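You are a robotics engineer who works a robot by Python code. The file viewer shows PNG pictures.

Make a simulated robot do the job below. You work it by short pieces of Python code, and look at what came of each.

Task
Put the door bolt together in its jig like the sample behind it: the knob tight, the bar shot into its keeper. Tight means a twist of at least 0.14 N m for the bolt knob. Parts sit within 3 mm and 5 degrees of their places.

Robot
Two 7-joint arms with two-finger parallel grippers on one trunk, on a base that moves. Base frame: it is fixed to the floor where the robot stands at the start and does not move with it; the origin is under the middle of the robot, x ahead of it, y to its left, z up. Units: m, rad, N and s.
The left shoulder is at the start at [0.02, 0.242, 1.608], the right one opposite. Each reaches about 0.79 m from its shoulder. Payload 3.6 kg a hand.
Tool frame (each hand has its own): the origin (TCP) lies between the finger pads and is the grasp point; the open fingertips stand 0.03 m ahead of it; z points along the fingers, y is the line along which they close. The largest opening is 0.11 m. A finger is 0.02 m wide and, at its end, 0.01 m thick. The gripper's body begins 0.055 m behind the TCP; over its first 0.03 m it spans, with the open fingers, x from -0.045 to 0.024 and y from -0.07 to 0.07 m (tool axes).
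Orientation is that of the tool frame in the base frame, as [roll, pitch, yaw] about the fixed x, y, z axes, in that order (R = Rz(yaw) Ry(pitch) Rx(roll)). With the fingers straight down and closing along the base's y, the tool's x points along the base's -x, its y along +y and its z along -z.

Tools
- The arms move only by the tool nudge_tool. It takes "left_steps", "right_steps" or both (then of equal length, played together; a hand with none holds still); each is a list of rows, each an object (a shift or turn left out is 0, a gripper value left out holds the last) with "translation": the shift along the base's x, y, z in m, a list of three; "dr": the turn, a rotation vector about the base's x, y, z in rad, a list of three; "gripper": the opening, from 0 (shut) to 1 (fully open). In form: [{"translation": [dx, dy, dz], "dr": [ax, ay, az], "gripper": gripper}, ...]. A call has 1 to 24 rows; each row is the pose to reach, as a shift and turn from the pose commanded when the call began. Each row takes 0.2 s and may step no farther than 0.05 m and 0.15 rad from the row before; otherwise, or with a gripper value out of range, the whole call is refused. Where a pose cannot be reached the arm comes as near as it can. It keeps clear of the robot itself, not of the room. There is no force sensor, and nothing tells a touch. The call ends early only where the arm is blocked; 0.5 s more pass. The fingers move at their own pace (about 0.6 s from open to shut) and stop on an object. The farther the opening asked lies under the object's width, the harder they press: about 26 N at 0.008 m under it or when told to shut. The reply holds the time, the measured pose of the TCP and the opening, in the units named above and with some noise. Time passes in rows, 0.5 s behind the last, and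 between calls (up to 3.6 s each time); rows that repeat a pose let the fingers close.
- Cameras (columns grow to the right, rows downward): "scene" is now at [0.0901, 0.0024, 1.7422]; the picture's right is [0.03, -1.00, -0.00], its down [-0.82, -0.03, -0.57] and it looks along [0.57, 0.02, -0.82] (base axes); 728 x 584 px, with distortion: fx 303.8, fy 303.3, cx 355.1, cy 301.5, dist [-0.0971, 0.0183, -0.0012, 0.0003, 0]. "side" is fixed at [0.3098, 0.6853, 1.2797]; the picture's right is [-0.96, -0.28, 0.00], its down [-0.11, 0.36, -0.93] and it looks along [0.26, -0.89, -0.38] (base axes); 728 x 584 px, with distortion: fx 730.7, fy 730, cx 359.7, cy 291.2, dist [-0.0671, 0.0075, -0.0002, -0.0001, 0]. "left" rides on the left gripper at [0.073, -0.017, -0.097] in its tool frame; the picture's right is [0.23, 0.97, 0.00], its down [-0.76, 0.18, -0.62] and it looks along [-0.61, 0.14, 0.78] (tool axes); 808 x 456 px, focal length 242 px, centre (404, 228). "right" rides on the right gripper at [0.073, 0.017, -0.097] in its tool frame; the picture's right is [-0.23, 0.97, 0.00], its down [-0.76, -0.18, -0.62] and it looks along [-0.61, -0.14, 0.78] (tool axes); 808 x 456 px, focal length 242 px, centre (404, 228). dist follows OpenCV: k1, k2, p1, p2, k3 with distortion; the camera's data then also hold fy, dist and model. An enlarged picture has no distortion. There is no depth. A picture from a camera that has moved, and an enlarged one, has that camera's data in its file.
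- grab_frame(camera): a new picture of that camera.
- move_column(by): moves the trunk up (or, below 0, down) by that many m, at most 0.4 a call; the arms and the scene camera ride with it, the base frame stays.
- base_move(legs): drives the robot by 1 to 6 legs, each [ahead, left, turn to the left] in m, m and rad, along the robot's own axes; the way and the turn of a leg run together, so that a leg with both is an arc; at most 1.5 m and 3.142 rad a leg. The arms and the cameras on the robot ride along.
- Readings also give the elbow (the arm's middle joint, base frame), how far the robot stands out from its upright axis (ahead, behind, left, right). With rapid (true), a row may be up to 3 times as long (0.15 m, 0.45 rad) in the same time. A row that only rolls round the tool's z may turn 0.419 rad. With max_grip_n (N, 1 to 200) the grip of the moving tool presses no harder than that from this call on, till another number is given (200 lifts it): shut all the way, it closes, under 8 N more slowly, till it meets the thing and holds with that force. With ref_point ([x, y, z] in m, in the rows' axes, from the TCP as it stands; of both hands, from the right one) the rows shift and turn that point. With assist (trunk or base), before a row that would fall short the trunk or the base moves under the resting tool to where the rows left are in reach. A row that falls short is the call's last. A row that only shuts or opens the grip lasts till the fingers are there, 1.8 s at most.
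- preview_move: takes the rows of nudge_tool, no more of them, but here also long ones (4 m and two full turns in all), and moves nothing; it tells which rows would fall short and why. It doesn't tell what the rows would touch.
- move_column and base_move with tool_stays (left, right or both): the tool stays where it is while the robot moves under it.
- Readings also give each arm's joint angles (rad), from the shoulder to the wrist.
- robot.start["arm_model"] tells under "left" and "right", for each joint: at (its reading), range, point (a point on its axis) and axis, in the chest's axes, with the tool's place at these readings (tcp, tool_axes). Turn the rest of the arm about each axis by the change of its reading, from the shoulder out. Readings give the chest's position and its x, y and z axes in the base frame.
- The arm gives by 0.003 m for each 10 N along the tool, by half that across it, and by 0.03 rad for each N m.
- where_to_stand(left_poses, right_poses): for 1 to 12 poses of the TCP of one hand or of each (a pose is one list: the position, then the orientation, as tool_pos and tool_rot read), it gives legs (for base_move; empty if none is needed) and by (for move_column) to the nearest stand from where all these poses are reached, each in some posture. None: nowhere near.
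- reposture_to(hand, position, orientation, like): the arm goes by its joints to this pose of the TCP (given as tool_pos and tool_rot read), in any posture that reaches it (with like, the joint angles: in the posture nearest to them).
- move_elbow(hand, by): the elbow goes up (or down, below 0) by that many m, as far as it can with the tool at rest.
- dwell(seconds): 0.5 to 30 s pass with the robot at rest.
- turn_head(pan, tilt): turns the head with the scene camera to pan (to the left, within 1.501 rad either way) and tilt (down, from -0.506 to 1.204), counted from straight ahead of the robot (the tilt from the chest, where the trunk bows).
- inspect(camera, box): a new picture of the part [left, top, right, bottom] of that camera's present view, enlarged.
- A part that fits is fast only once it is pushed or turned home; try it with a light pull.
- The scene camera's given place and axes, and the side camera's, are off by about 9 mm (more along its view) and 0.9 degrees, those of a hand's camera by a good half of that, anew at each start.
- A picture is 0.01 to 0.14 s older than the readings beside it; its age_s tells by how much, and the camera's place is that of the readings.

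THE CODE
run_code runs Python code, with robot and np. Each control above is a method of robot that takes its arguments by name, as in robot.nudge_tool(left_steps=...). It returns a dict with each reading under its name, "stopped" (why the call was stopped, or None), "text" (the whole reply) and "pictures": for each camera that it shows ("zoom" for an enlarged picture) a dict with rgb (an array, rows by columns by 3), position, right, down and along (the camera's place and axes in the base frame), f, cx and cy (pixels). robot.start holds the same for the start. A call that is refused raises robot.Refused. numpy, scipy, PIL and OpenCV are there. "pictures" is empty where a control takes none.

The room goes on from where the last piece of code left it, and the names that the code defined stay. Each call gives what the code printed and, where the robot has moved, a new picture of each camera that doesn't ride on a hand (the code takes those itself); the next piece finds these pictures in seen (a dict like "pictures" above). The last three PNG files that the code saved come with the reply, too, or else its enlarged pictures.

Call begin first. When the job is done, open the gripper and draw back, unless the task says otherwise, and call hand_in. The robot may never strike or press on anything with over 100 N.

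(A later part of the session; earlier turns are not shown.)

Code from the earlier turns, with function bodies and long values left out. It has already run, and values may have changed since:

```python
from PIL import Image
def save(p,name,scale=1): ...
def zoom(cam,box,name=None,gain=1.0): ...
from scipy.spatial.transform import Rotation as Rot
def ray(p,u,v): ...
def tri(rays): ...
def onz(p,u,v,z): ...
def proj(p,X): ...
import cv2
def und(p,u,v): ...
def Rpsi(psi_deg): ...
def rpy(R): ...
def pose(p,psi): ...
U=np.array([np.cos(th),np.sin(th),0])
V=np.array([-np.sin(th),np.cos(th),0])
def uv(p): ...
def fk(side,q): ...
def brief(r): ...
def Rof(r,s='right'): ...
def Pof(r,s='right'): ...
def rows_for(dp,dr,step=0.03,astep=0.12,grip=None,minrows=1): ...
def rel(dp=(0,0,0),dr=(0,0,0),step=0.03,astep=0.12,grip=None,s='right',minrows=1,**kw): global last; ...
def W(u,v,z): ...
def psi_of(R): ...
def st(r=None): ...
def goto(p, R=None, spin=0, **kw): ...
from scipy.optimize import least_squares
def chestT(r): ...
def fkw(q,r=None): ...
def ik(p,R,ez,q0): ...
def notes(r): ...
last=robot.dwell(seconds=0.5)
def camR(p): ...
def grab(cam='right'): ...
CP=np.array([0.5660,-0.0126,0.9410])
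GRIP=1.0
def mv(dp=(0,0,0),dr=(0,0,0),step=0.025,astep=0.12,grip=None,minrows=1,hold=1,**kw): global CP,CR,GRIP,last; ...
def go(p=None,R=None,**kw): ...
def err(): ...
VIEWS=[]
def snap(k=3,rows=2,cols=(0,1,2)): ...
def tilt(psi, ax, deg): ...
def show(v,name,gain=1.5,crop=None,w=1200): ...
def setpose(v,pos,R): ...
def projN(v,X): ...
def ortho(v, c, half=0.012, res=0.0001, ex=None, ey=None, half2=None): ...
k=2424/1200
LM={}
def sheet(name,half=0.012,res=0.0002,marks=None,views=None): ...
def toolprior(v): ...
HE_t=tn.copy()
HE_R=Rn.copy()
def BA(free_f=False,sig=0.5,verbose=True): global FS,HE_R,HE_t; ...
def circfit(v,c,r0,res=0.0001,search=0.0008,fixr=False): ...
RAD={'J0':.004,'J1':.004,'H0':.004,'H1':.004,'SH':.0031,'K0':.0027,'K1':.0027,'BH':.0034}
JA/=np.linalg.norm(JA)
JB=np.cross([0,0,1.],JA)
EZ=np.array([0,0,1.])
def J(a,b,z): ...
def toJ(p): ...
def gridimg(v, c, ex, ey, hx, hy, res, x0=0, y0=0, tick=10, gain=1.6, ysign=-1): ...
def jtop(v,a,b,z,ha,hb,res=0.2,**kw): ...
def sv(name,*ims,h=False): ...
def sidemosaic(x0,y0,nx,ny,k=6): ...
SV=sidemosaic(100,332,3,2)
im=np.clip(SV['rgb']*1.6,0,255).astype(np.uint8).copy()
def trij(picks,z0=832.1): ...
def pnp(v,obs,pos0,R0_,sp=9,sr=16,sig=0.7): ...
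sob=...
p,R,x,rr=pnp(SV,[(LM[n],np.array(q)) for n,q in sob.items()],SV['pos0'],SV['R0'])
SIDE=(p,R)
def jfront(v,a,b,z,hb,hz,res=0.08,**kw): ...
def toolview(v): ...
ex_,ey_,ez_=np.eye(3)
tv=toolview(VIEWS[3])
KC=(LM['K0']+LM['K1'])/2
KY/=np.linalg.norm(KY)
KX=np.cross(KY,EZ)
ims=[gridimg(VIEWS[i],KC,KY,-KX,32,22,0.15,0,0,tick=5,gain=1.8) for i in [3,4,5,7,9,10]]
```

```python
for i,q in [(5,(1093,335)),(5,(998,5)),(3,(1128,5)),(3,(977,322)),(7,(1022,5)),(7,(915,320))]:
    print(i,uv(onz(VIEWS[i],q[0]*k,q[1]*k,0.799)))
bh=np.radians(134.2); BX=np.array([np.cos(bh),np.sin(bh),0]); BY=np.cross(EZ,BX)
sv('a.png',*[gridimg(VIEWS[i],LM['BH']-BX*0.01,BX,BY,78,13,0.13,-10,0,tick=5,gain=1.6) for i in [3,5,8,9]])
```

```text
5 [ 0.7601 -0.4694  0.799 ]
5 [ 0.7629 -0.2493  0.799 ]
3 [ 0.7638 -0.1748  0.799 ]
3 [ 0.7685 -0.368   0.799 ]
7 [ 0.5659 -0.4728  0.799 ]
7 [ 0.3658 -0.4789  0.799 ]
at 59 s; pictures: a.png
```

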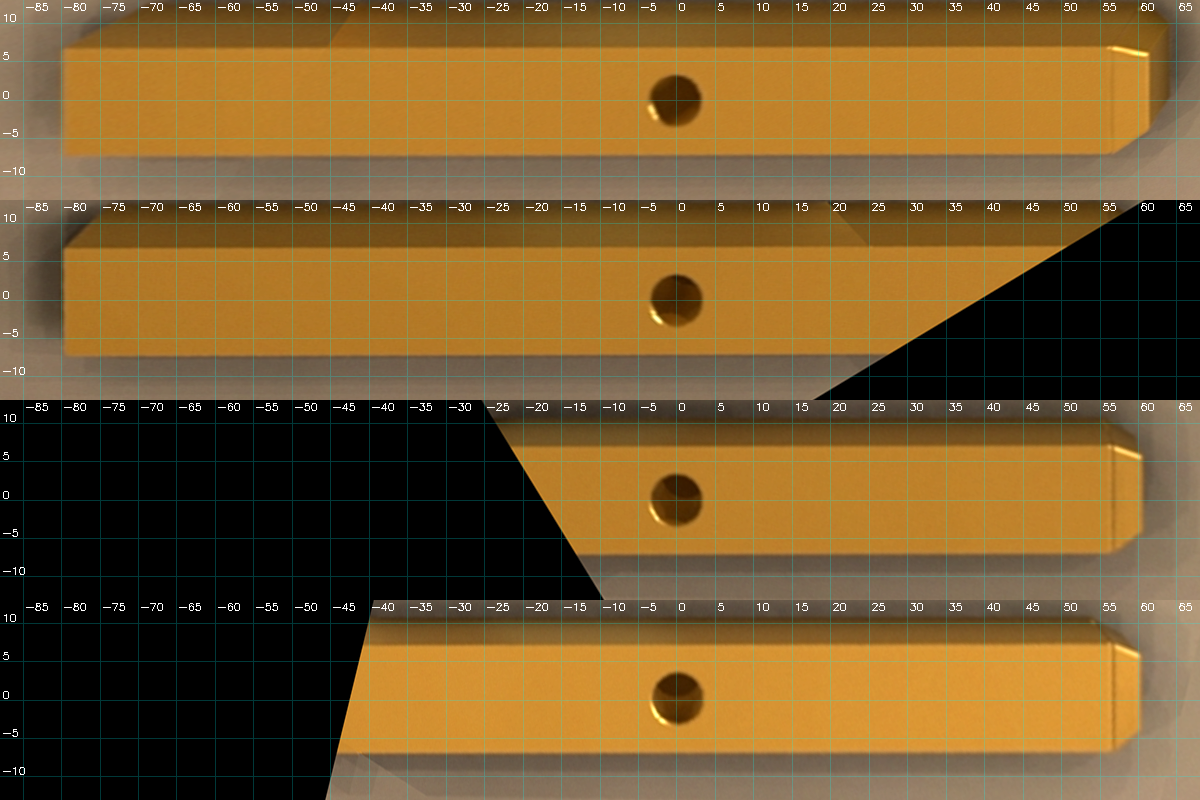

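```python
GB=LM['BH']-BX*0.0095; print(uv(GB))
go(W(0.58,-0.22,0.95),134.25,grip=0.33); err()
go(np.r_[GB[:2],0.90]-0.025*U,134.25,hold=2); err()
print(robot.preview_move(right_steps=[{'translation':(np.r_[GB[:2],0.90]-CP).tolist()},{'translation':(np.r_[GB[:2],0.834]-CP).tolist()}])['text'])
```

```text
[ 0.6885 -0.2299  0.8107]
t 61.0 cmd uv [ 0.58 -0.22  0.95] psi 134.25 err mm [-0.4233 -1.4227 -1.6   ] mrad [-0.4 -9.6  3.5] w 0.0362 elb [ 0.3586 -0.3409  1.2866] q [ 1.56  1.89 -2.02  1.87 -2.06  1.24  1.46] cz 1.2934
t 62.4 cmd uv [ 0.6635 -0.2299  0.9   ] psi 134.25 err mm [ 0.328 -2.18  -0.6  ] mrad [ 1.1 -4.   2.5] w 0.0362 elb [ 0.4495 -0.2864  1.2728] q [ 1.51  1.54 -2.17  1.38 -1.68  1.    1.3 ] cz 1.2973
every row is in reach
at 62 s; pictures: scene, side
```

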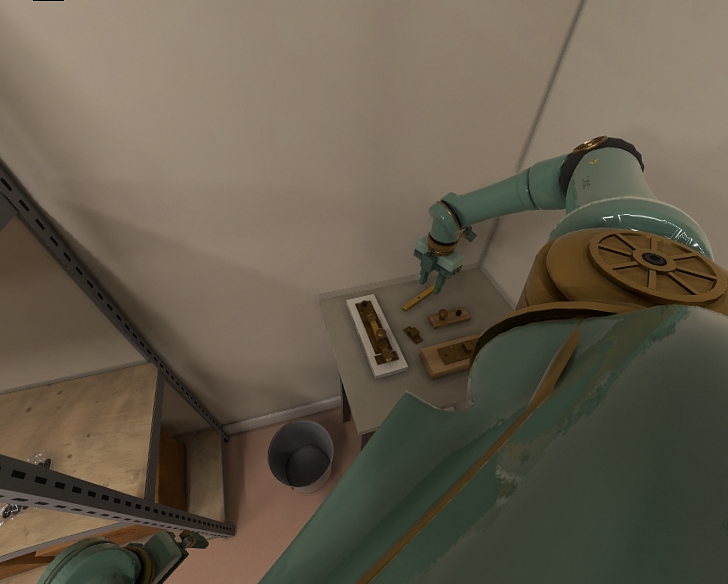

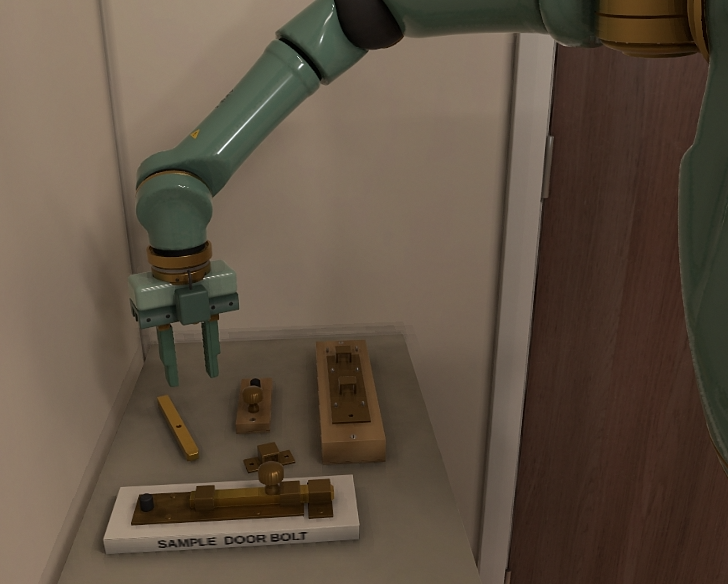

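```python
go(np.r_[GB[:2],0.90],134.25); go(np.r_[GB[:2],0.852],134.25,hold=3,step=0.015); err()
def prior(v):
    p,Rt=toolprior(v); v['TP'],v['TR']=p,Rt; setpose(v,p+Rt@HE_t,Rt@HE_R); return v
def locate(v,names,search=0.0015,name=None):
    prior(v); obs=[]; marks={}
    for n in names:
        X,r_,s_=circfit(v,LM[n],RAD[n],search=search,fixr=True); obs.append((LM[n],projN(v,X))); marks[n]=X
        print('  ',n,'offset J mm',np.round(toJ(X)-toJ(LM[n]),2),'score %.2f'%s_)
    if name:
        ims=[]
        for n in names:
            im=np.clip(ortho(v,LM[n],0.007,0.0001)*1.6,0,255).astype(np.uint8); d=marks[n]-LM[n]; c=np.array([d@-V,d@-U])/0.0001+(im.shape[0]-1)/2
            cv2.circle(im,tuple(int(x*16) for x in c),int(RAD[n]/0.0001*16),(0,255,0),1,cv2.LINE_AA,4); cv2.putText(im,n,(2,12),0,0.4,(255,255,255),1); ims.append(im)
        sv(name,*ims,h=True)
    p0,R0_=v['TP'],v['TR']
    def f(x):
        Rt=Rot.from_rotvec(x[3:]*1e-3).as_matrix()@R0_; p=p0+x[:3]*1e-3; res=[]
        for X,q in obs:
            c=(Rt@HE_R).T@(X-p-Rt@HE_t); res+=list((np.array([v['cx'],v['cy']])+v['f']*c[:2]/c[2]-q)/(0.6*v['f']/726))
        return np.r_[res,x[:3]/0.5,x[3:]/1.5]
    s=least_squares(f,np.zeros(6),loss='soft_l1',f_scale=2); x=s.x
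    v['TP']=p0+x[:3]*1e-3; v['TR']=Rot.from_rotvec(x[3:]*1e-3).as_matrix()@R0_; setpose(v,v['TP']+v['TR']@HE_t,v['TR']@HE_R)
    print('  tool J',toJ(v['TP']),'cmd J',toJ(v['CP']),'rot err mrad (a,b,z)',np.round(np.array([JA,JB,EZ])@Rot.from_matrix(v['TR']@v['CR'].T).as_rotvec()*1000,1),'res',np.round(s.fun[:-6],1))
    return v
def sidez(X,k=6):
    s=dict(f=730.7,cx=359.7,cy=291.2); setpose(s,*SIDE); q=projN(s,X); w,h=728/k,584/k
    x0=float(np.clip(q[0]-w/2,0,728-w)); y0=float(np.clip(q[1]-h/2,0,584-h))
    p=dict(robot.inspect(camera='side',box=[x0,y0,x0+w,y0+h])['pictures']['zoom']); setpose(p,*SIDE); return p
def bright(p,g=1.7): return np.clip(p['rgb']*g,0,255).astype(np.uint8)
v=prior(snap()); show(v,'a.png')
sp=sidez(CP-EZ*0.03); im=bright(sp).copy()
for sx in (-1,1):
    for sy in (-1,1):
        q=projN(sp,v['TP']+v['TR']@np.array([sx*0.01,sy*last['right_gripper_width']/2,0.03])); cv2.circle(im,(int(q[0]),int(q[1])),2,(255,0,0),-1)
sv('b.png',im)
sv('c.png',gridimg(v,GB,BX,BY,70,30,0.13,0,0,tick=5,gain=1.6))
```

```text
t 64.8 cmd uv [ 0.6885 -0.2299  0.852 ] psi 134.25 err mm [-0.5745 -1.0319 -1.    ] mrad [ 1.1 -4.   2.5] w 0.0362 elb [ 0.4856 -0.2451  1.2499] q [ 1.3   1.34 -2.16  1.1  -1.35  0.84  1.16] cz 1.2973
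view 11 tile 726.1 -404.0 228.0 (456, 808, 3)
at 65 s; pictures: scene, side, a.png, b.png, c.png
```

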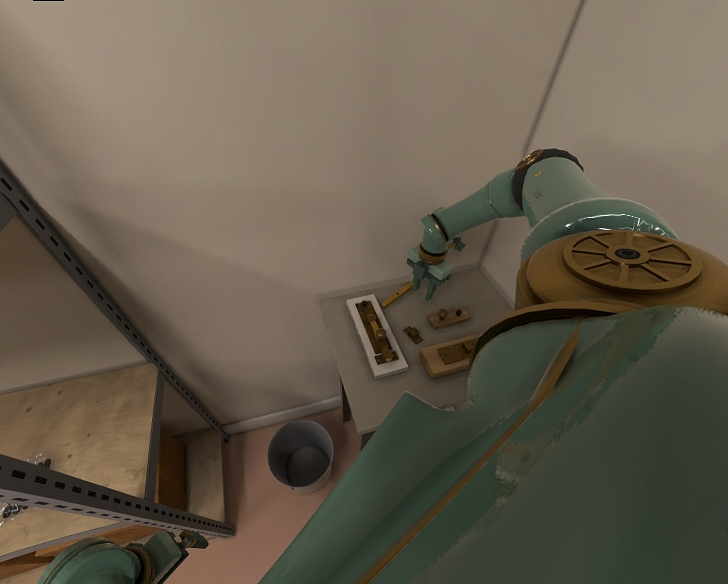

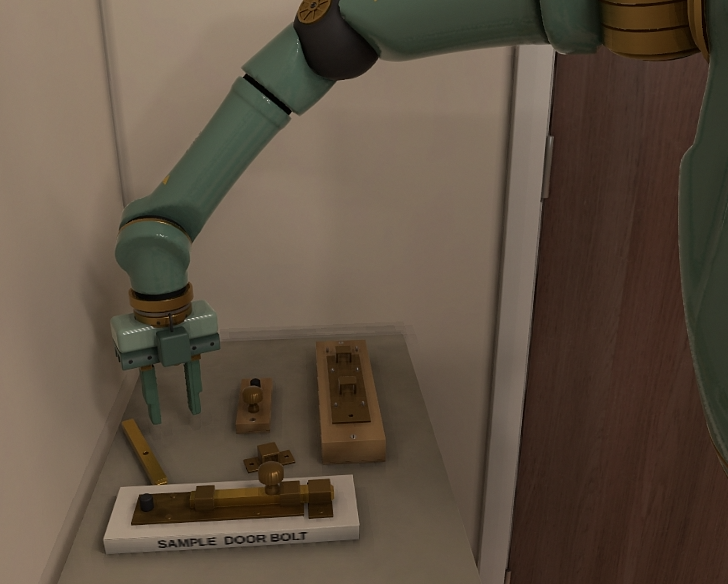

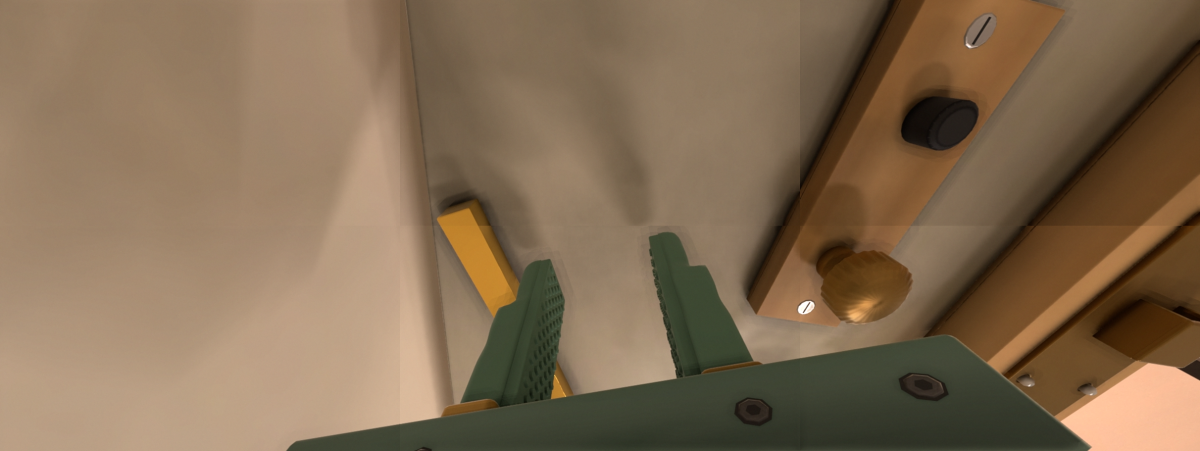

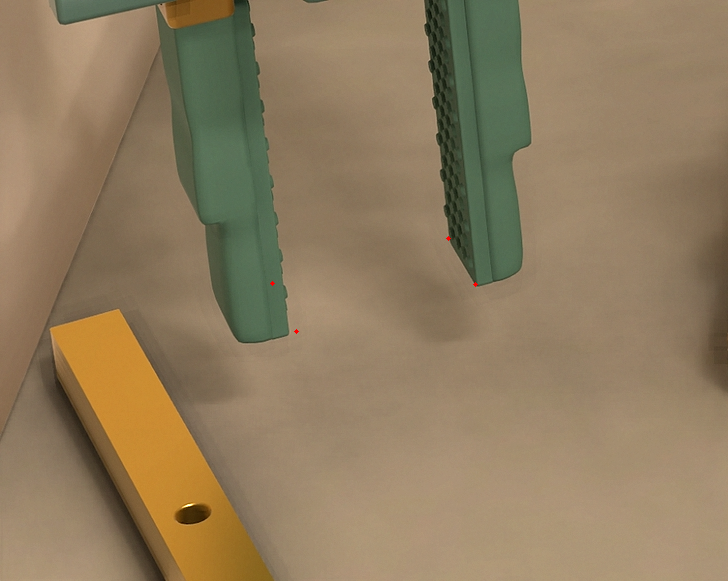

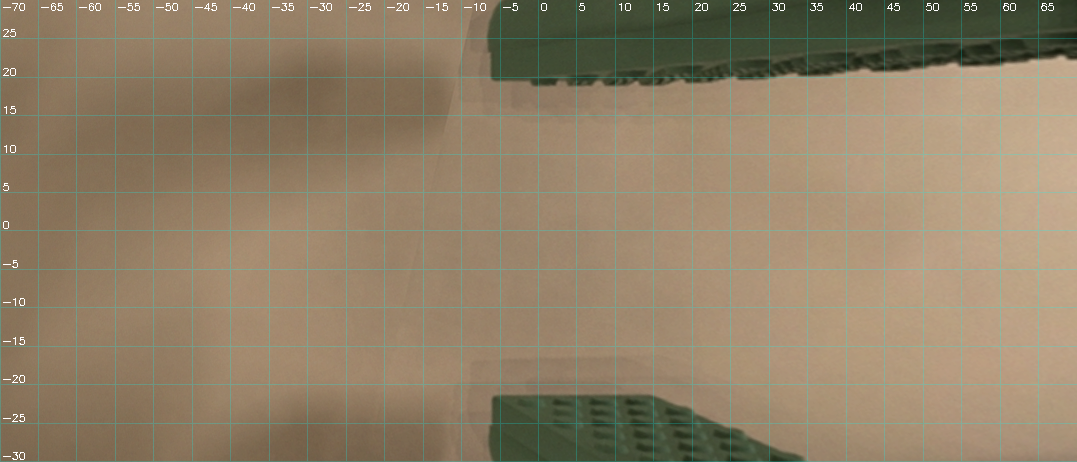

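```python
go(np.r_[GB[:2],0.93],134.25,step=0.015); err()
go(W(0.66,-0.17,0.93),134.25,hold=3); err()
v=prior(snap()); show(v,'a.png')
SV2=sidemosaic(95,332,3,2); setpose(SV2,*SIDE)
sv('b.png',cv2.resize(bright(SV2),None,fx=0.5,fy=0.5,interpolation=cv2.INTER_AREA))
sv('c.png',jtop(v,0,215,810.7,110,60,0.2))
```

```text
t 66.4 cmd uv [ 0.6885 -0.2299  0.93  ] psi 134.25 err mm [ 0.559  -1.1559 -0.6   ] mrad [ 2.5 -5.4  2.5] w 0.0362 elb [ 0.4534 -0.2851  1.2774] q [ 1.54  1.54 -2.09  1.33 -1.72  1.14  1.22] cz 1.2973
t 67.7 cmd uv [ 0.66 -0.17  0.93] psi 134.25 err mm [-1.1171 -0.9785  0.5   ] mrad [ 1.1 -4.   2.5] w 0.0362 elb [ 0.4484 -0.2899  1.2791] q [ 1.53  1.55 -2.05  1.57 -1.9   1.16  1.5 ] cz 1.2973
view 12 tile 726.1 -404.0 228.0 (456, 808, 3)
at 68 s; pictures: scene, side, a.png, b.png, c.png
```

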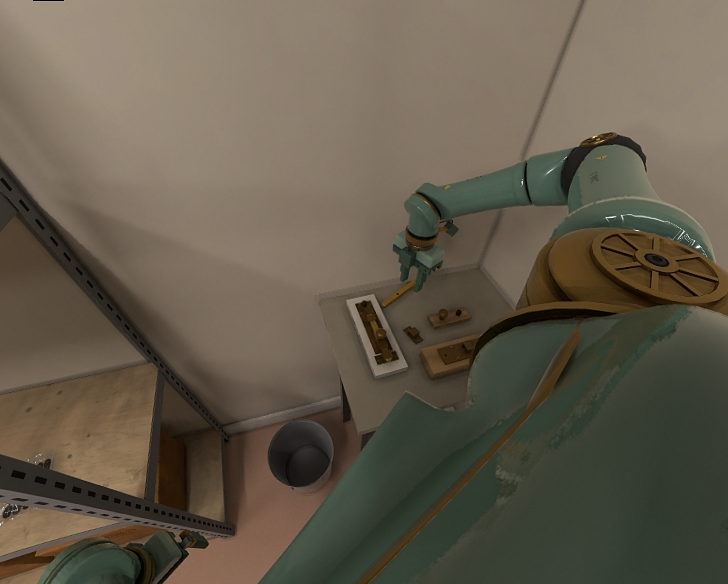

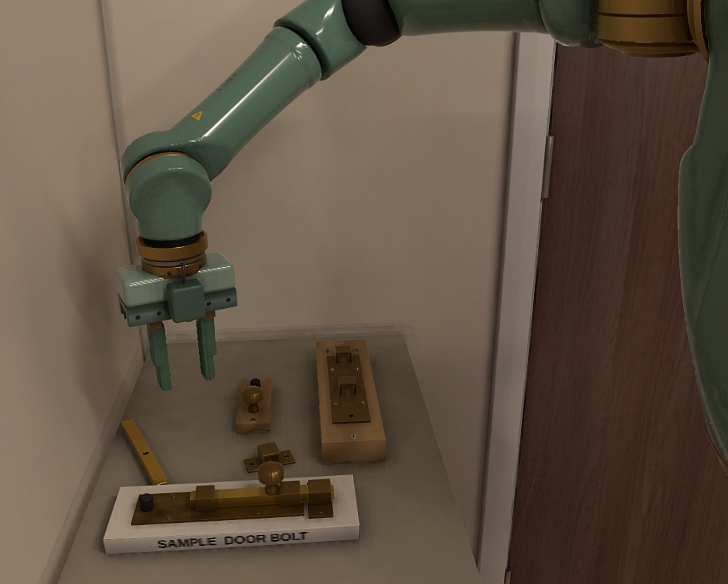

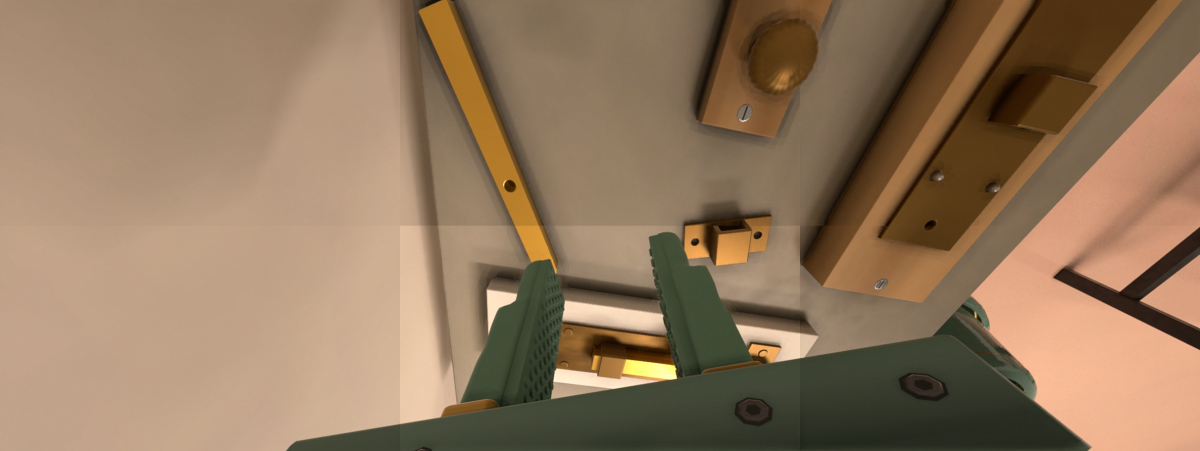

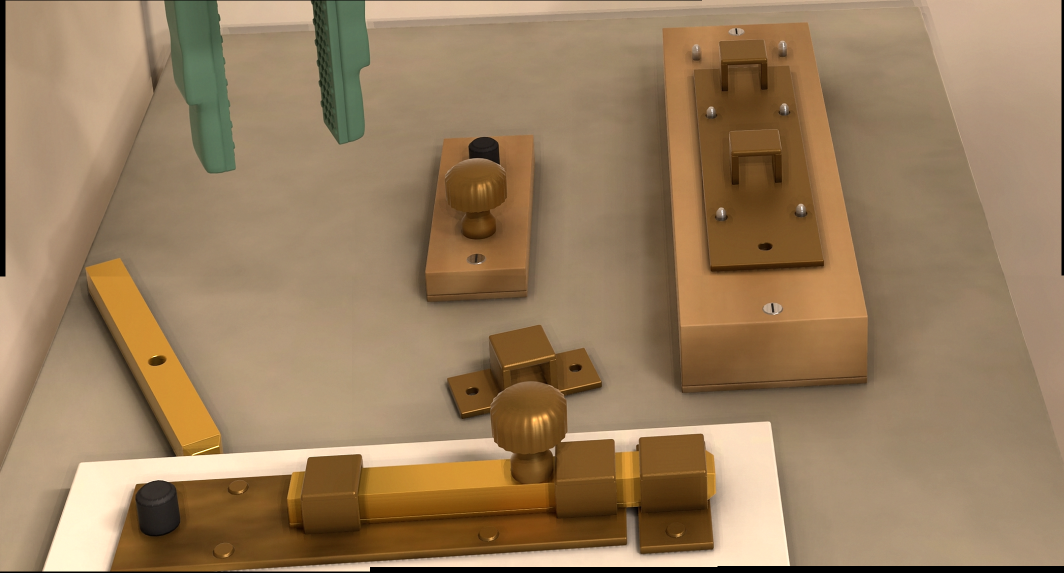

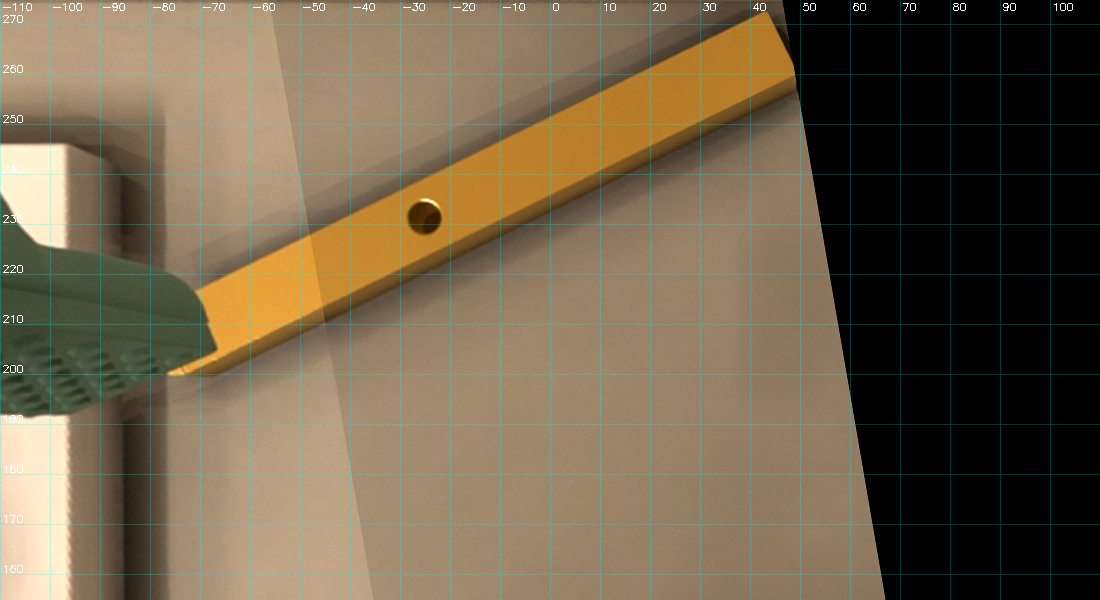

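```python
v=locate(VIEWS[12],['H0','K0','K1','SH','J0'],name='a.png')
BH2,r_,s_=circfit(v,J(-25.2,231.5,810.9),0.00325,search=0.0015,fixr=True); print(toJ(BH2),uv(BH2))
def hd(deg): a=np.radians(deg); return np.array([np.cos(a),np.sin(a),0])
JH=np.degrees(np.arctan2(JA[1],JA[0]))
bpsi=JH+206.0; BX=hd(bpsi); BY=np.cross(EZ,BX)
sv('b.png',gridimg(v,BH2-BX*0.01,BX,BY,78,13,0.13,-10,0,tick=5,gain=1.6))
G=BH2+BX*0.034; print(bpsi,uv(G))
Rg=Rot.from_rotvec(-V*np.radians(5)).as_matrix()@Rpsi(bpsi); print(uv(Rg[:,2]))
tip=np.r_[G[:2],0.825]
go(tip-Rg[:,2]*0.03+EZ*0.05,Rg,grip=0.26); err()
go(tip-Rg[:,2]*0.03,Rg,step=0.012,hold=2); err()
p=zoom('right',[250,60,600,300],'c.png',1.5)
```

```text
H0 offset J mm [ 0.5 -0.6  0. ] score 2.91
   K0 offset J mm [ 0.29 -0.53  0.  ] score 3.45
   K1 offset J mm [ 0.33 -0.64  0.  ] score 3.75
   SH offset J mm [ 0.36 -0.54  0.  ] score 2.29
   J0 offset J mm [ 0.55 -0.35  0.  ] score 2.56
  tool J [-23.2193 177.8596 929.9184] cmd J [-23.4888 177.7009 930.    ] rot err mrad (a,b,z) [ 3.4 -1.2  1.7] res [-0.6  0.6  0.3 -0.6 -0.4 -0.6  0.1 -0.2  0.3  0.8]
[-25.4777 231.8988 810.9   ] [ 0.7142 -0.1684  0.8109]
137.10913483493243 [ 0.6995 -0.1377  0.8109]
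[ 0.0872 -0.     -0.9962]
t 68.9 cmd uv [ 0.6969 -0.1377  0.9049] psi 137.02 err mm [ 1.2145 -0.2384  0.2142] mrad [-1.6 -3.   3.1] w 0.0284 elb [ 0.4829 -0.2558  1.2656] q [ 1.46  1.4  -2.05  1.45 -1.86  0.99  1.56] cz 1.2973
t 70.4 cmd uv [ 0.6969 -0.1377  0.8549] psi 137.02 err mm [-0.3531  1.2389 -0.9858] mrad [-1.6 -3.   3.1] w 0.0284 elb [ 0.4964 -0.2327  1.2442] q [ 1.3   1.29 -2.05  1.32 -1.74  0.82  1.58] cz 1.2973
at 70 s; pictures: scene, side, a.png, b.png, c.png
```

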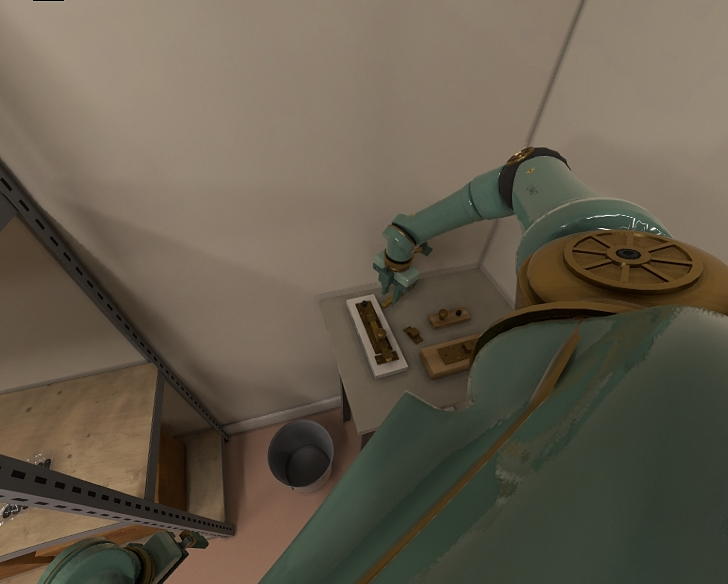

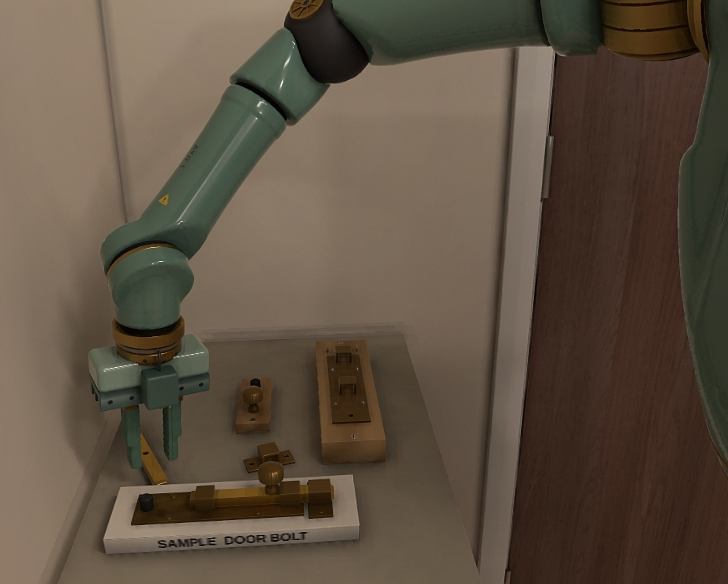

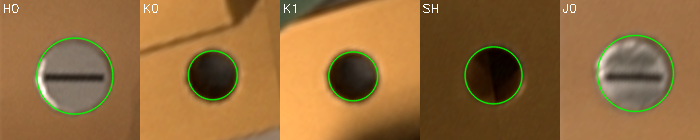

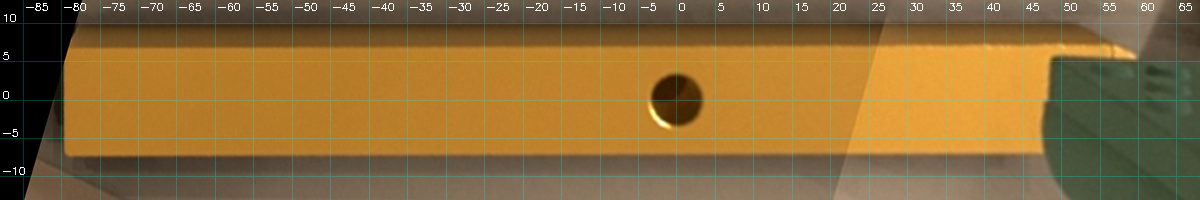

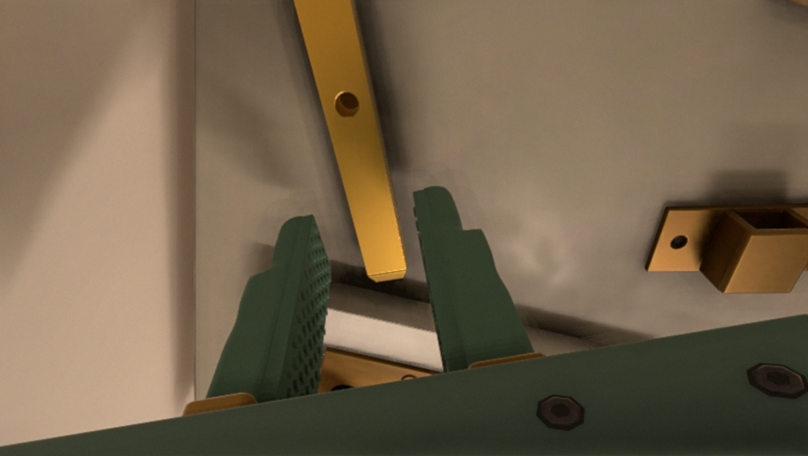

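```python
mv([0,0,-0.020],step=0.007,hold=1); err()
def gripto(g,hold=3,**kw):
    global last,GRIP
    last=robot.nudge_tool(right_steps=[{'gripper':float(g)}]*hold,**kw); notes(last); GRIP=g; print('  width',last['right_gripper_width'])
gripto(0.0); err()
p=zoom('right',[250,60,600,300],'a.png',1.5)
mv([0,0,0.0015]); mv(JA*0.02-JB*0.012,step=0.01); mv(JA*0.04-JB*0.035,step=0.012); err()
p=zoom('right',[200,0,650,300],'b.png',1.5)
```

```text
t 71.4 cmd uv [ 0.6969 -0.1377  0.8349] psi 137.02 err mm [ 0.7352 -0.9094  0.2142] mrad [-1.6 -3.   3.1] w 0.0284 elb [ 0.5013 -0.2215  1.2343] q [ 1.24  1.24 -2.04  1.25 -1.68  0.77  1.56] cz 1.2973
  width 0.0135
t 72.3 cmd uv [ 0.6969 -0.1377  0.8349] psi 137.02 err mm [-0.0345  0.6835  0.4142] mrad [-2.4 -2.3  3.1] w 0.0135 elb [ 0.5013 -0.2215  1.2343] q [ 1.24  1.24 -2.04  1.25 -1.68  0.77  1.57] cz 1.2973
t 75.2 cmd uv [ 0.6495 -0.1974  0.8364] psi 137.02 err mm [-1.3697 -0.0796 -1.0858] mrad [-0.3 -1.6  5.1] w 0.0135 elb [ 0.4654 -0.2671  1.2507] q [ 1.18  1.43 -2.04  1.41 -1.72  0.67  1.58] cz 1.2974
at 75 s; pictures: scene, side, a.png, b.png
```

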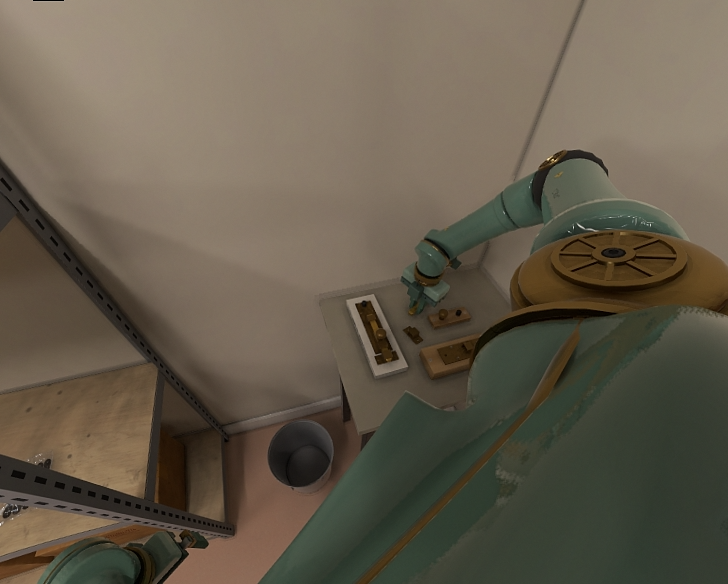

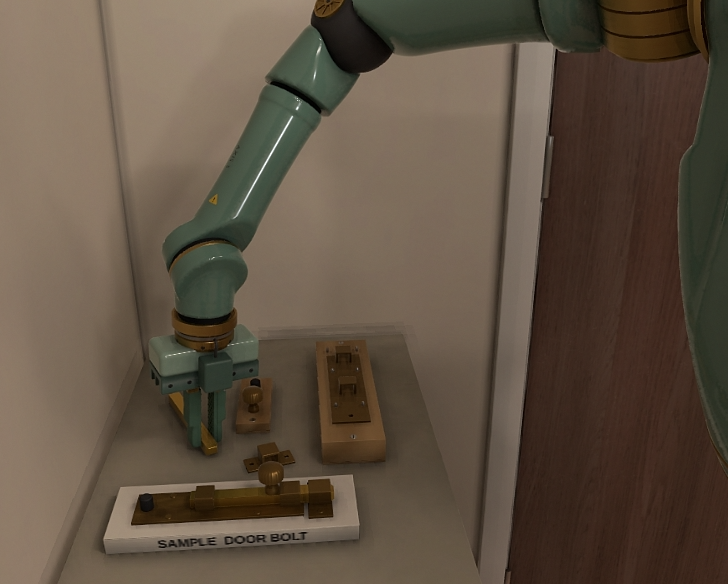

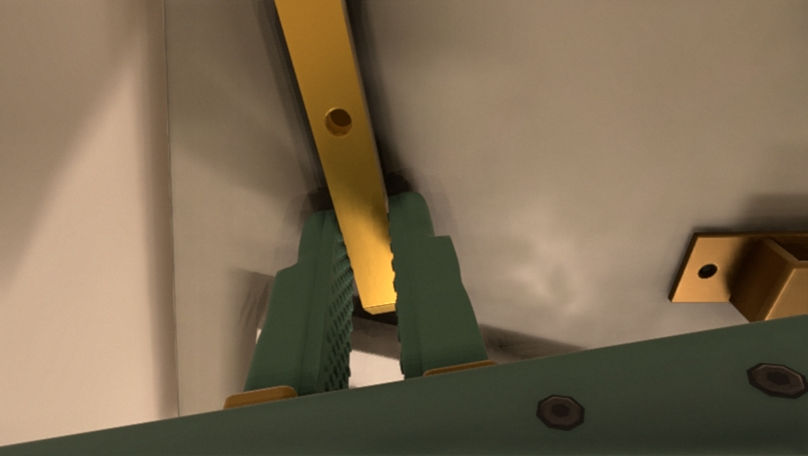

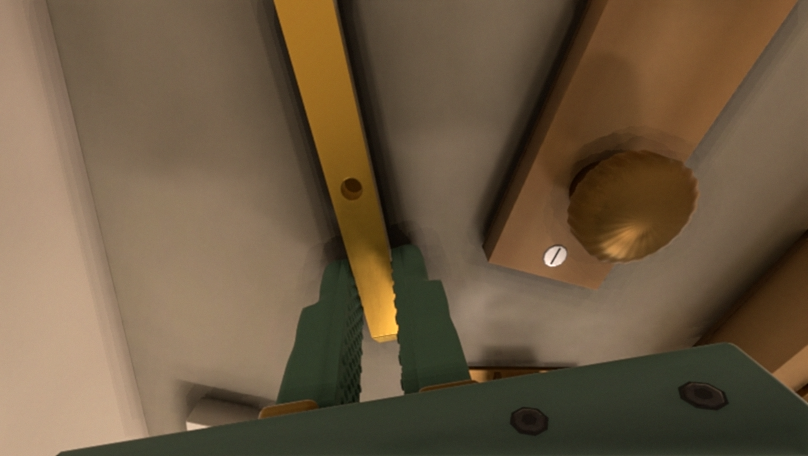

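```python
mv([0,0,-0.0013]); gripto(0.26); mv([0,0,0.03],step=0.012)
BH3=BH2+JA*0.06-JB*0.047; GB=BH3-BX*0.0095
go(np.r_[GB[:2],0.865],bpsi,hold=3,grip=0.3); err()
v=snap(); v=locate(v,['H0','H1'],name='a.png')
X,r_,s_=circfit(v,BH3,0.00325,search=0.002,fixr=True); print(toJ(X),toJ(BH3),s_); BH3=X
sv('b.png',gridimg(v,BH3-BX*0.01,BX,BY,78,20,0.13,-10,0,tick=5,gain=1.6)); show(v,'c.png')
```

```text
width 0.0287
t 78.8 cmd uv [ 0.6709 -0.2366  0.865 ] psi 137.11 err mm [-0.154   1.1053  0.2   ] mrad [-2.2 -4.7  1.6] w 0.0325 elb [ 0.4666 -0.2682  1.2558] q [ 1.2   1.44 -1.98  1.24 -1.53  0.88  1.19] cz 1.2974
view 13 tile 726.1 -404.0 228.0 (456, 808, 3)
   H0 offset J mm [-0.43 -0.44  0.  ] score 3.59
   H1 offset J mm [ 0.1  -0.44  0.  ] score 3.10
  tool J [ 43.2957 189.1375 864.4863] cmd J [ 43.0608 189.0633 865.    ] rot err mrad (a,b,z) [ 3.5 -3.8  2.9] res [ 0.2 -0.5 -0.1  0.2]
[ 35.2741 184.6797 810.9   ] [ 34.5223 184.8988 810.9   ] 3.832197526545587
at 79 s; pictures: scene, side, a.png, b.png, c.png
```

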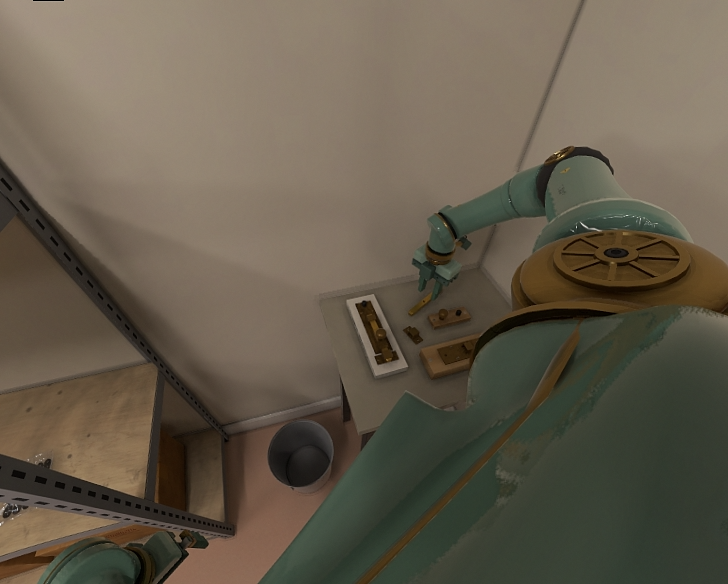

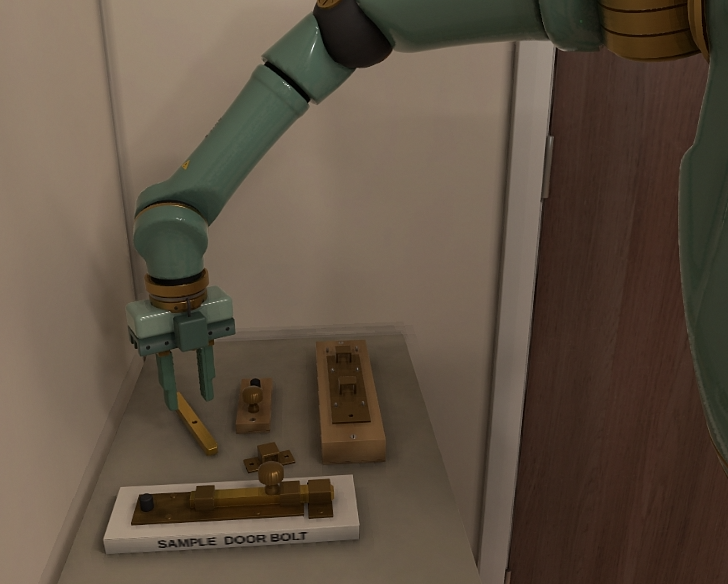

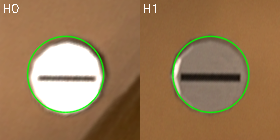

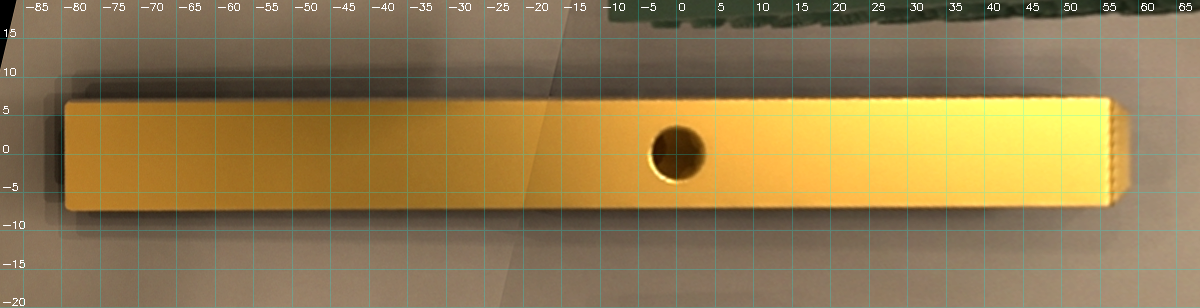

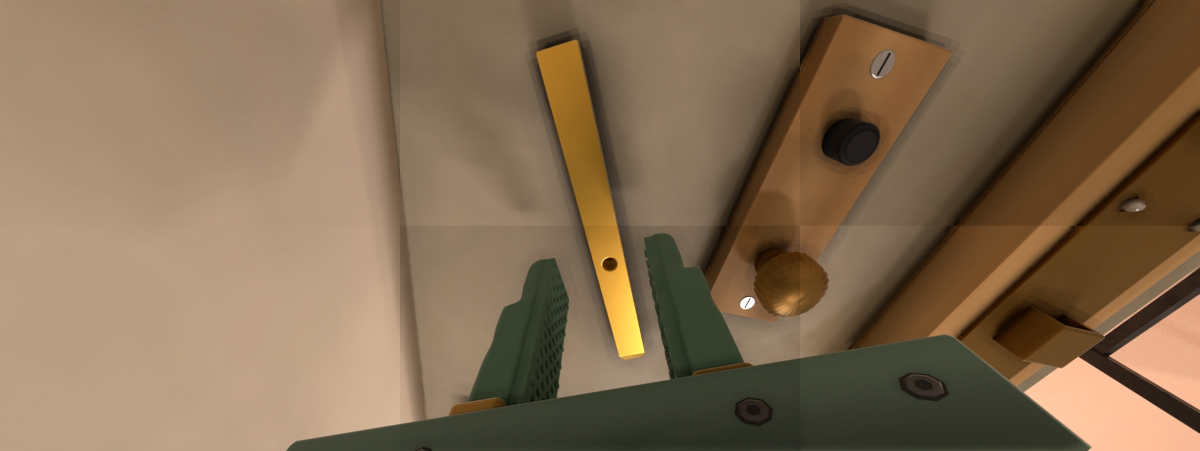

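```python
bpsi+=0.2; BX=hd(bpsi); BY=np.cross(EZ,BX); GB=BH3-BX*0.007
go(np.r_[GB[:2],0.848],bpsi,step=0.01); go(np.r_[GB[:2],0.8345],step=0.005,hold=2); err()
p=zoom('right',[250,60,600,300],'a.png',1.5)
gripto(0.0); err()
vg=locate(snap(),['H0','H1'])
X,r_,s_=circfit(vg,BH3,0.00325,search=0.0015,fixr=True); print('hole',toJ(X),'in tool',vg['TR'].T@(X-vg['TP'])*1000)
sv('b.png',gridimg(vg,X-BX*0.01,BX,BY,78,20,0.13,-10,0,tick=5,gain=1.6))
mv([0,0,0.02],step=0.007); mv([0,0,0.06],step=0.02); err()
vl=snap(); tl=toolview(vl); tg=toolview(vg)
zt=(vg['TR'].T@(X-vg['TP']))[2]
sv('c.png',*[gridimg(t_,np.array([0,0,zt]),-ex_,ey_,78,14,0.13,0,0,tick=5,gain=1.6) for t_ in (tg,tl)])
```

```text
t 81.2 cmd uv [ 0.6696 -0.2351  0.8345] psi 137.31 err mm [ 0.4043 -0.339  -0.6   ] mrad [-0.8 -6.1 -1.9] w 0.0325 elb [ 0.476  -0.2541  1.2411] q [ 1.11  1.36 -1.99  1.15 -1.41  0.79  1.16] cz 1.2974
  width 0.0137
t 82.2 cmd uv [ 0.6696 -0.2351  0.8345] psi 137.31 err mm [ 0.1872 -1.4358 -0.2   ] mrad [-2.2 -4.8 -1.9] w 0.0137 elb [ 0.476  -0.2541  1.2411] q [ 1.11  1.36 -1.99  1.15 -1.4   0.8   1.16] cz 1.2974
view 14 tile 726.1 -404.0 228.0 (456, 808, 3)
   H0 offset J mm [-0.56 -0.61  0.  ] score 3.22
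   H1 offset J mm [-0.31 -0.3   0.  ] score 3.34
  tool J [ 43.031  187.8651 834.0432] cmd J [ 41.5549 187.7702 834.5   ] rot err mrad (a,b,z) [ 3.8 -2.8 -1.2] res [-0.7 -0.5  0.4  0.2]
hole [ 35.7302 184.5314 810.9   ] in tool [-8.1195 -0.172  23.1099]
t 84.5 cmd uv [ 0.6696 -0.2351  0.9145] psi 137.31 err mm [ 0.6101 -0.635  -0.5   ] mrad [-0.8 -6.1 -1.9] w 0.0137 elb [ 0.4436 -0.2931  1.2765] q [ 1.29  1.57 -1.89  1.38 -1.72  1.06  1.21] cz 1.2974
view 15 tile 726.1 -404.0 228.0 (456, 808, 3)
at 84 s; pictures: scene, side, a.png, b.png, c.png
```

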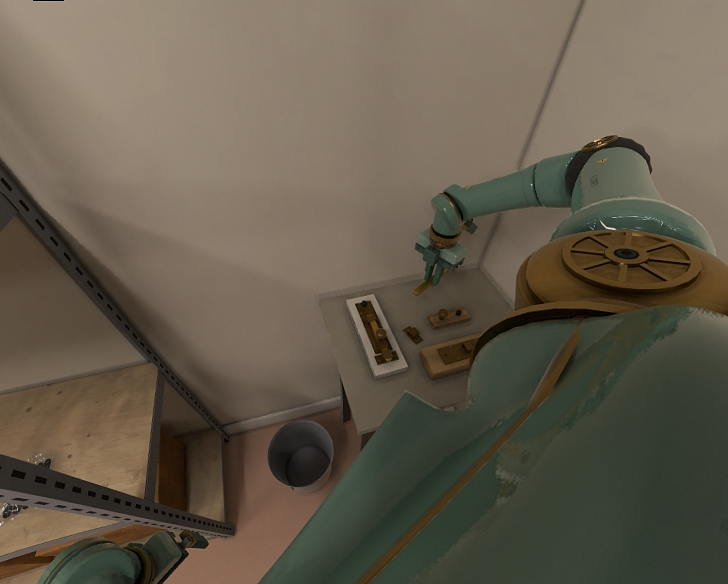

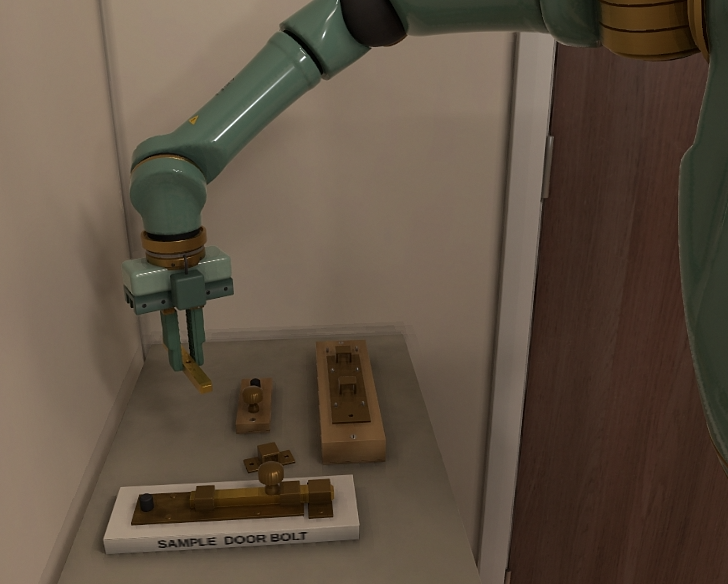

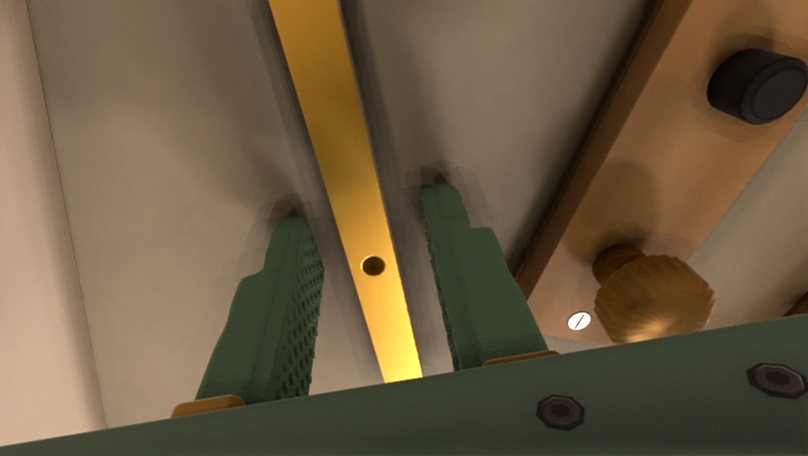

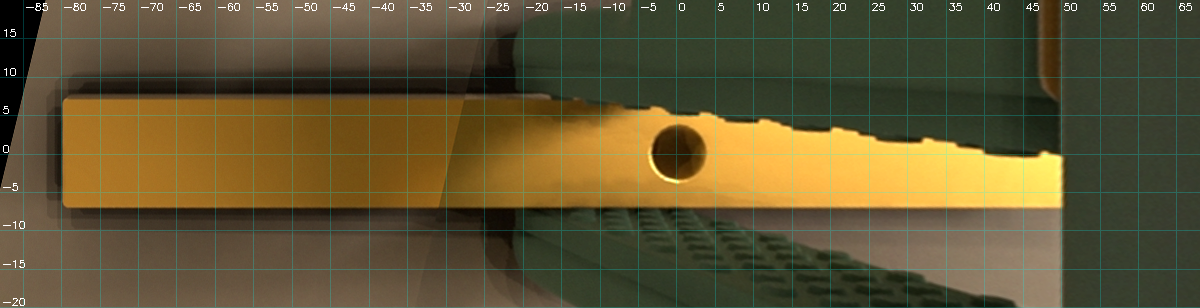

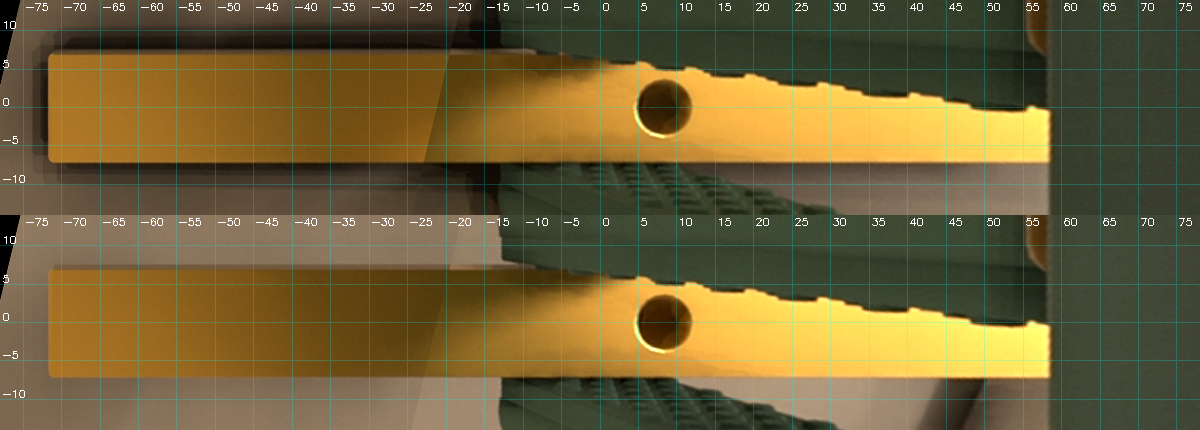

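```python
bar_t=vg['TR'].T@(X-vg['TP']); bx_t=vg['TR'].T@BX; bx_t[1]=0; bx_t/=np.linalg.norm(bx_t); print(bar_t,bx_t)
bar_R=np.array([bx_t,[0,-1,0],np.cross(bx_t,[0,-1,0])]).T; print(bar_R)
if bar_R[2,2]>0: bar_R=np.array([bx_t,[0,1,0],np.cross(bx_t,[0,1,0])]).T
RJ=np.array([JA,JB,EZ]).T
Rins=RJ@bar_R.T
def tcp_for_hole(a,b,ztop): return J(a,b,ztop)-Rins@bar_t
go(W(0.57,-0.2,0.93),175); err()
go(W(0.52,-0.18,0.93),235); err()
go(tcp_for_hole(-22,0,900),Rins); err()
go(tcp_for_hole(-22,0,853),Rins,step=0.012,hold=3); err()
v=prior(snap()); show(v,'a.png'); sv('b.png',jtop(v,10,0,832.1,80,40,0.14))
```

```text
[-0.0081 -0.0002  0.0231] [-1.      0.     -0.0042]
[[-1.      0.     -0.0042]
 [ 0.     -1.      0.    ]
 [-0.0042  0.      1.    ]]
t 86.2 cmd uv [ 0.57 -0.2   0.93] psi 175.00 err mm [ 1.0361 -0.5395 -0.3   ] mrad [3.8 2.7 0.3] w 0.0137 elb [ 0.3837 -0.3292  1.2989] q [ 1.35  1.81 -1.95  1.89 -2.02  1.08  0.9 ] cz 1.2974
t 88.6 cmd uv [ 0.52 -0.18  0.93] psi -125.00 err mm [ 0.1225 -0.2691 -1.4   ] mrad [ 2.6  0.2 -0.9] w 0.0137 elb [ 0.3719 -0.3369  1.3136] q [ 1.21  1.86 -1.92  2.09 -2.15  1.    0.09] cz 1.2989
t 91.1 cmd uv [ 0.4825 -0.1623  0.9231] psi -68.89 err mm [-1.2803 -0.7629 -0.1436] mrad [-0.9  4.6 -0.2] w 0.0137 elb [ 0.3787 -0.3344  1.3242] q [ 1.02  1.86 -1.83  2.22 -2.28  0.93 -0.66] cz 1.2964
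t 92.6 cmd uv [ 0.4825 -0.1623  0.8761] psi -68.89 err mm [-0.0793  0.3762  0.7564] mrad [-1.8  4.2 -0.2] w 0.0137 elb [ 0.4071 -0.3208  1.2986] q [ 0.98  1.72 -1.93  2.11 -2.36  0.8  -0.52] cz 1.2964
view 16 tile 726.1 -404.0 228.0 (456, 808, 3)
at 93 s; pictures: scene, side, a.png, b.png
```

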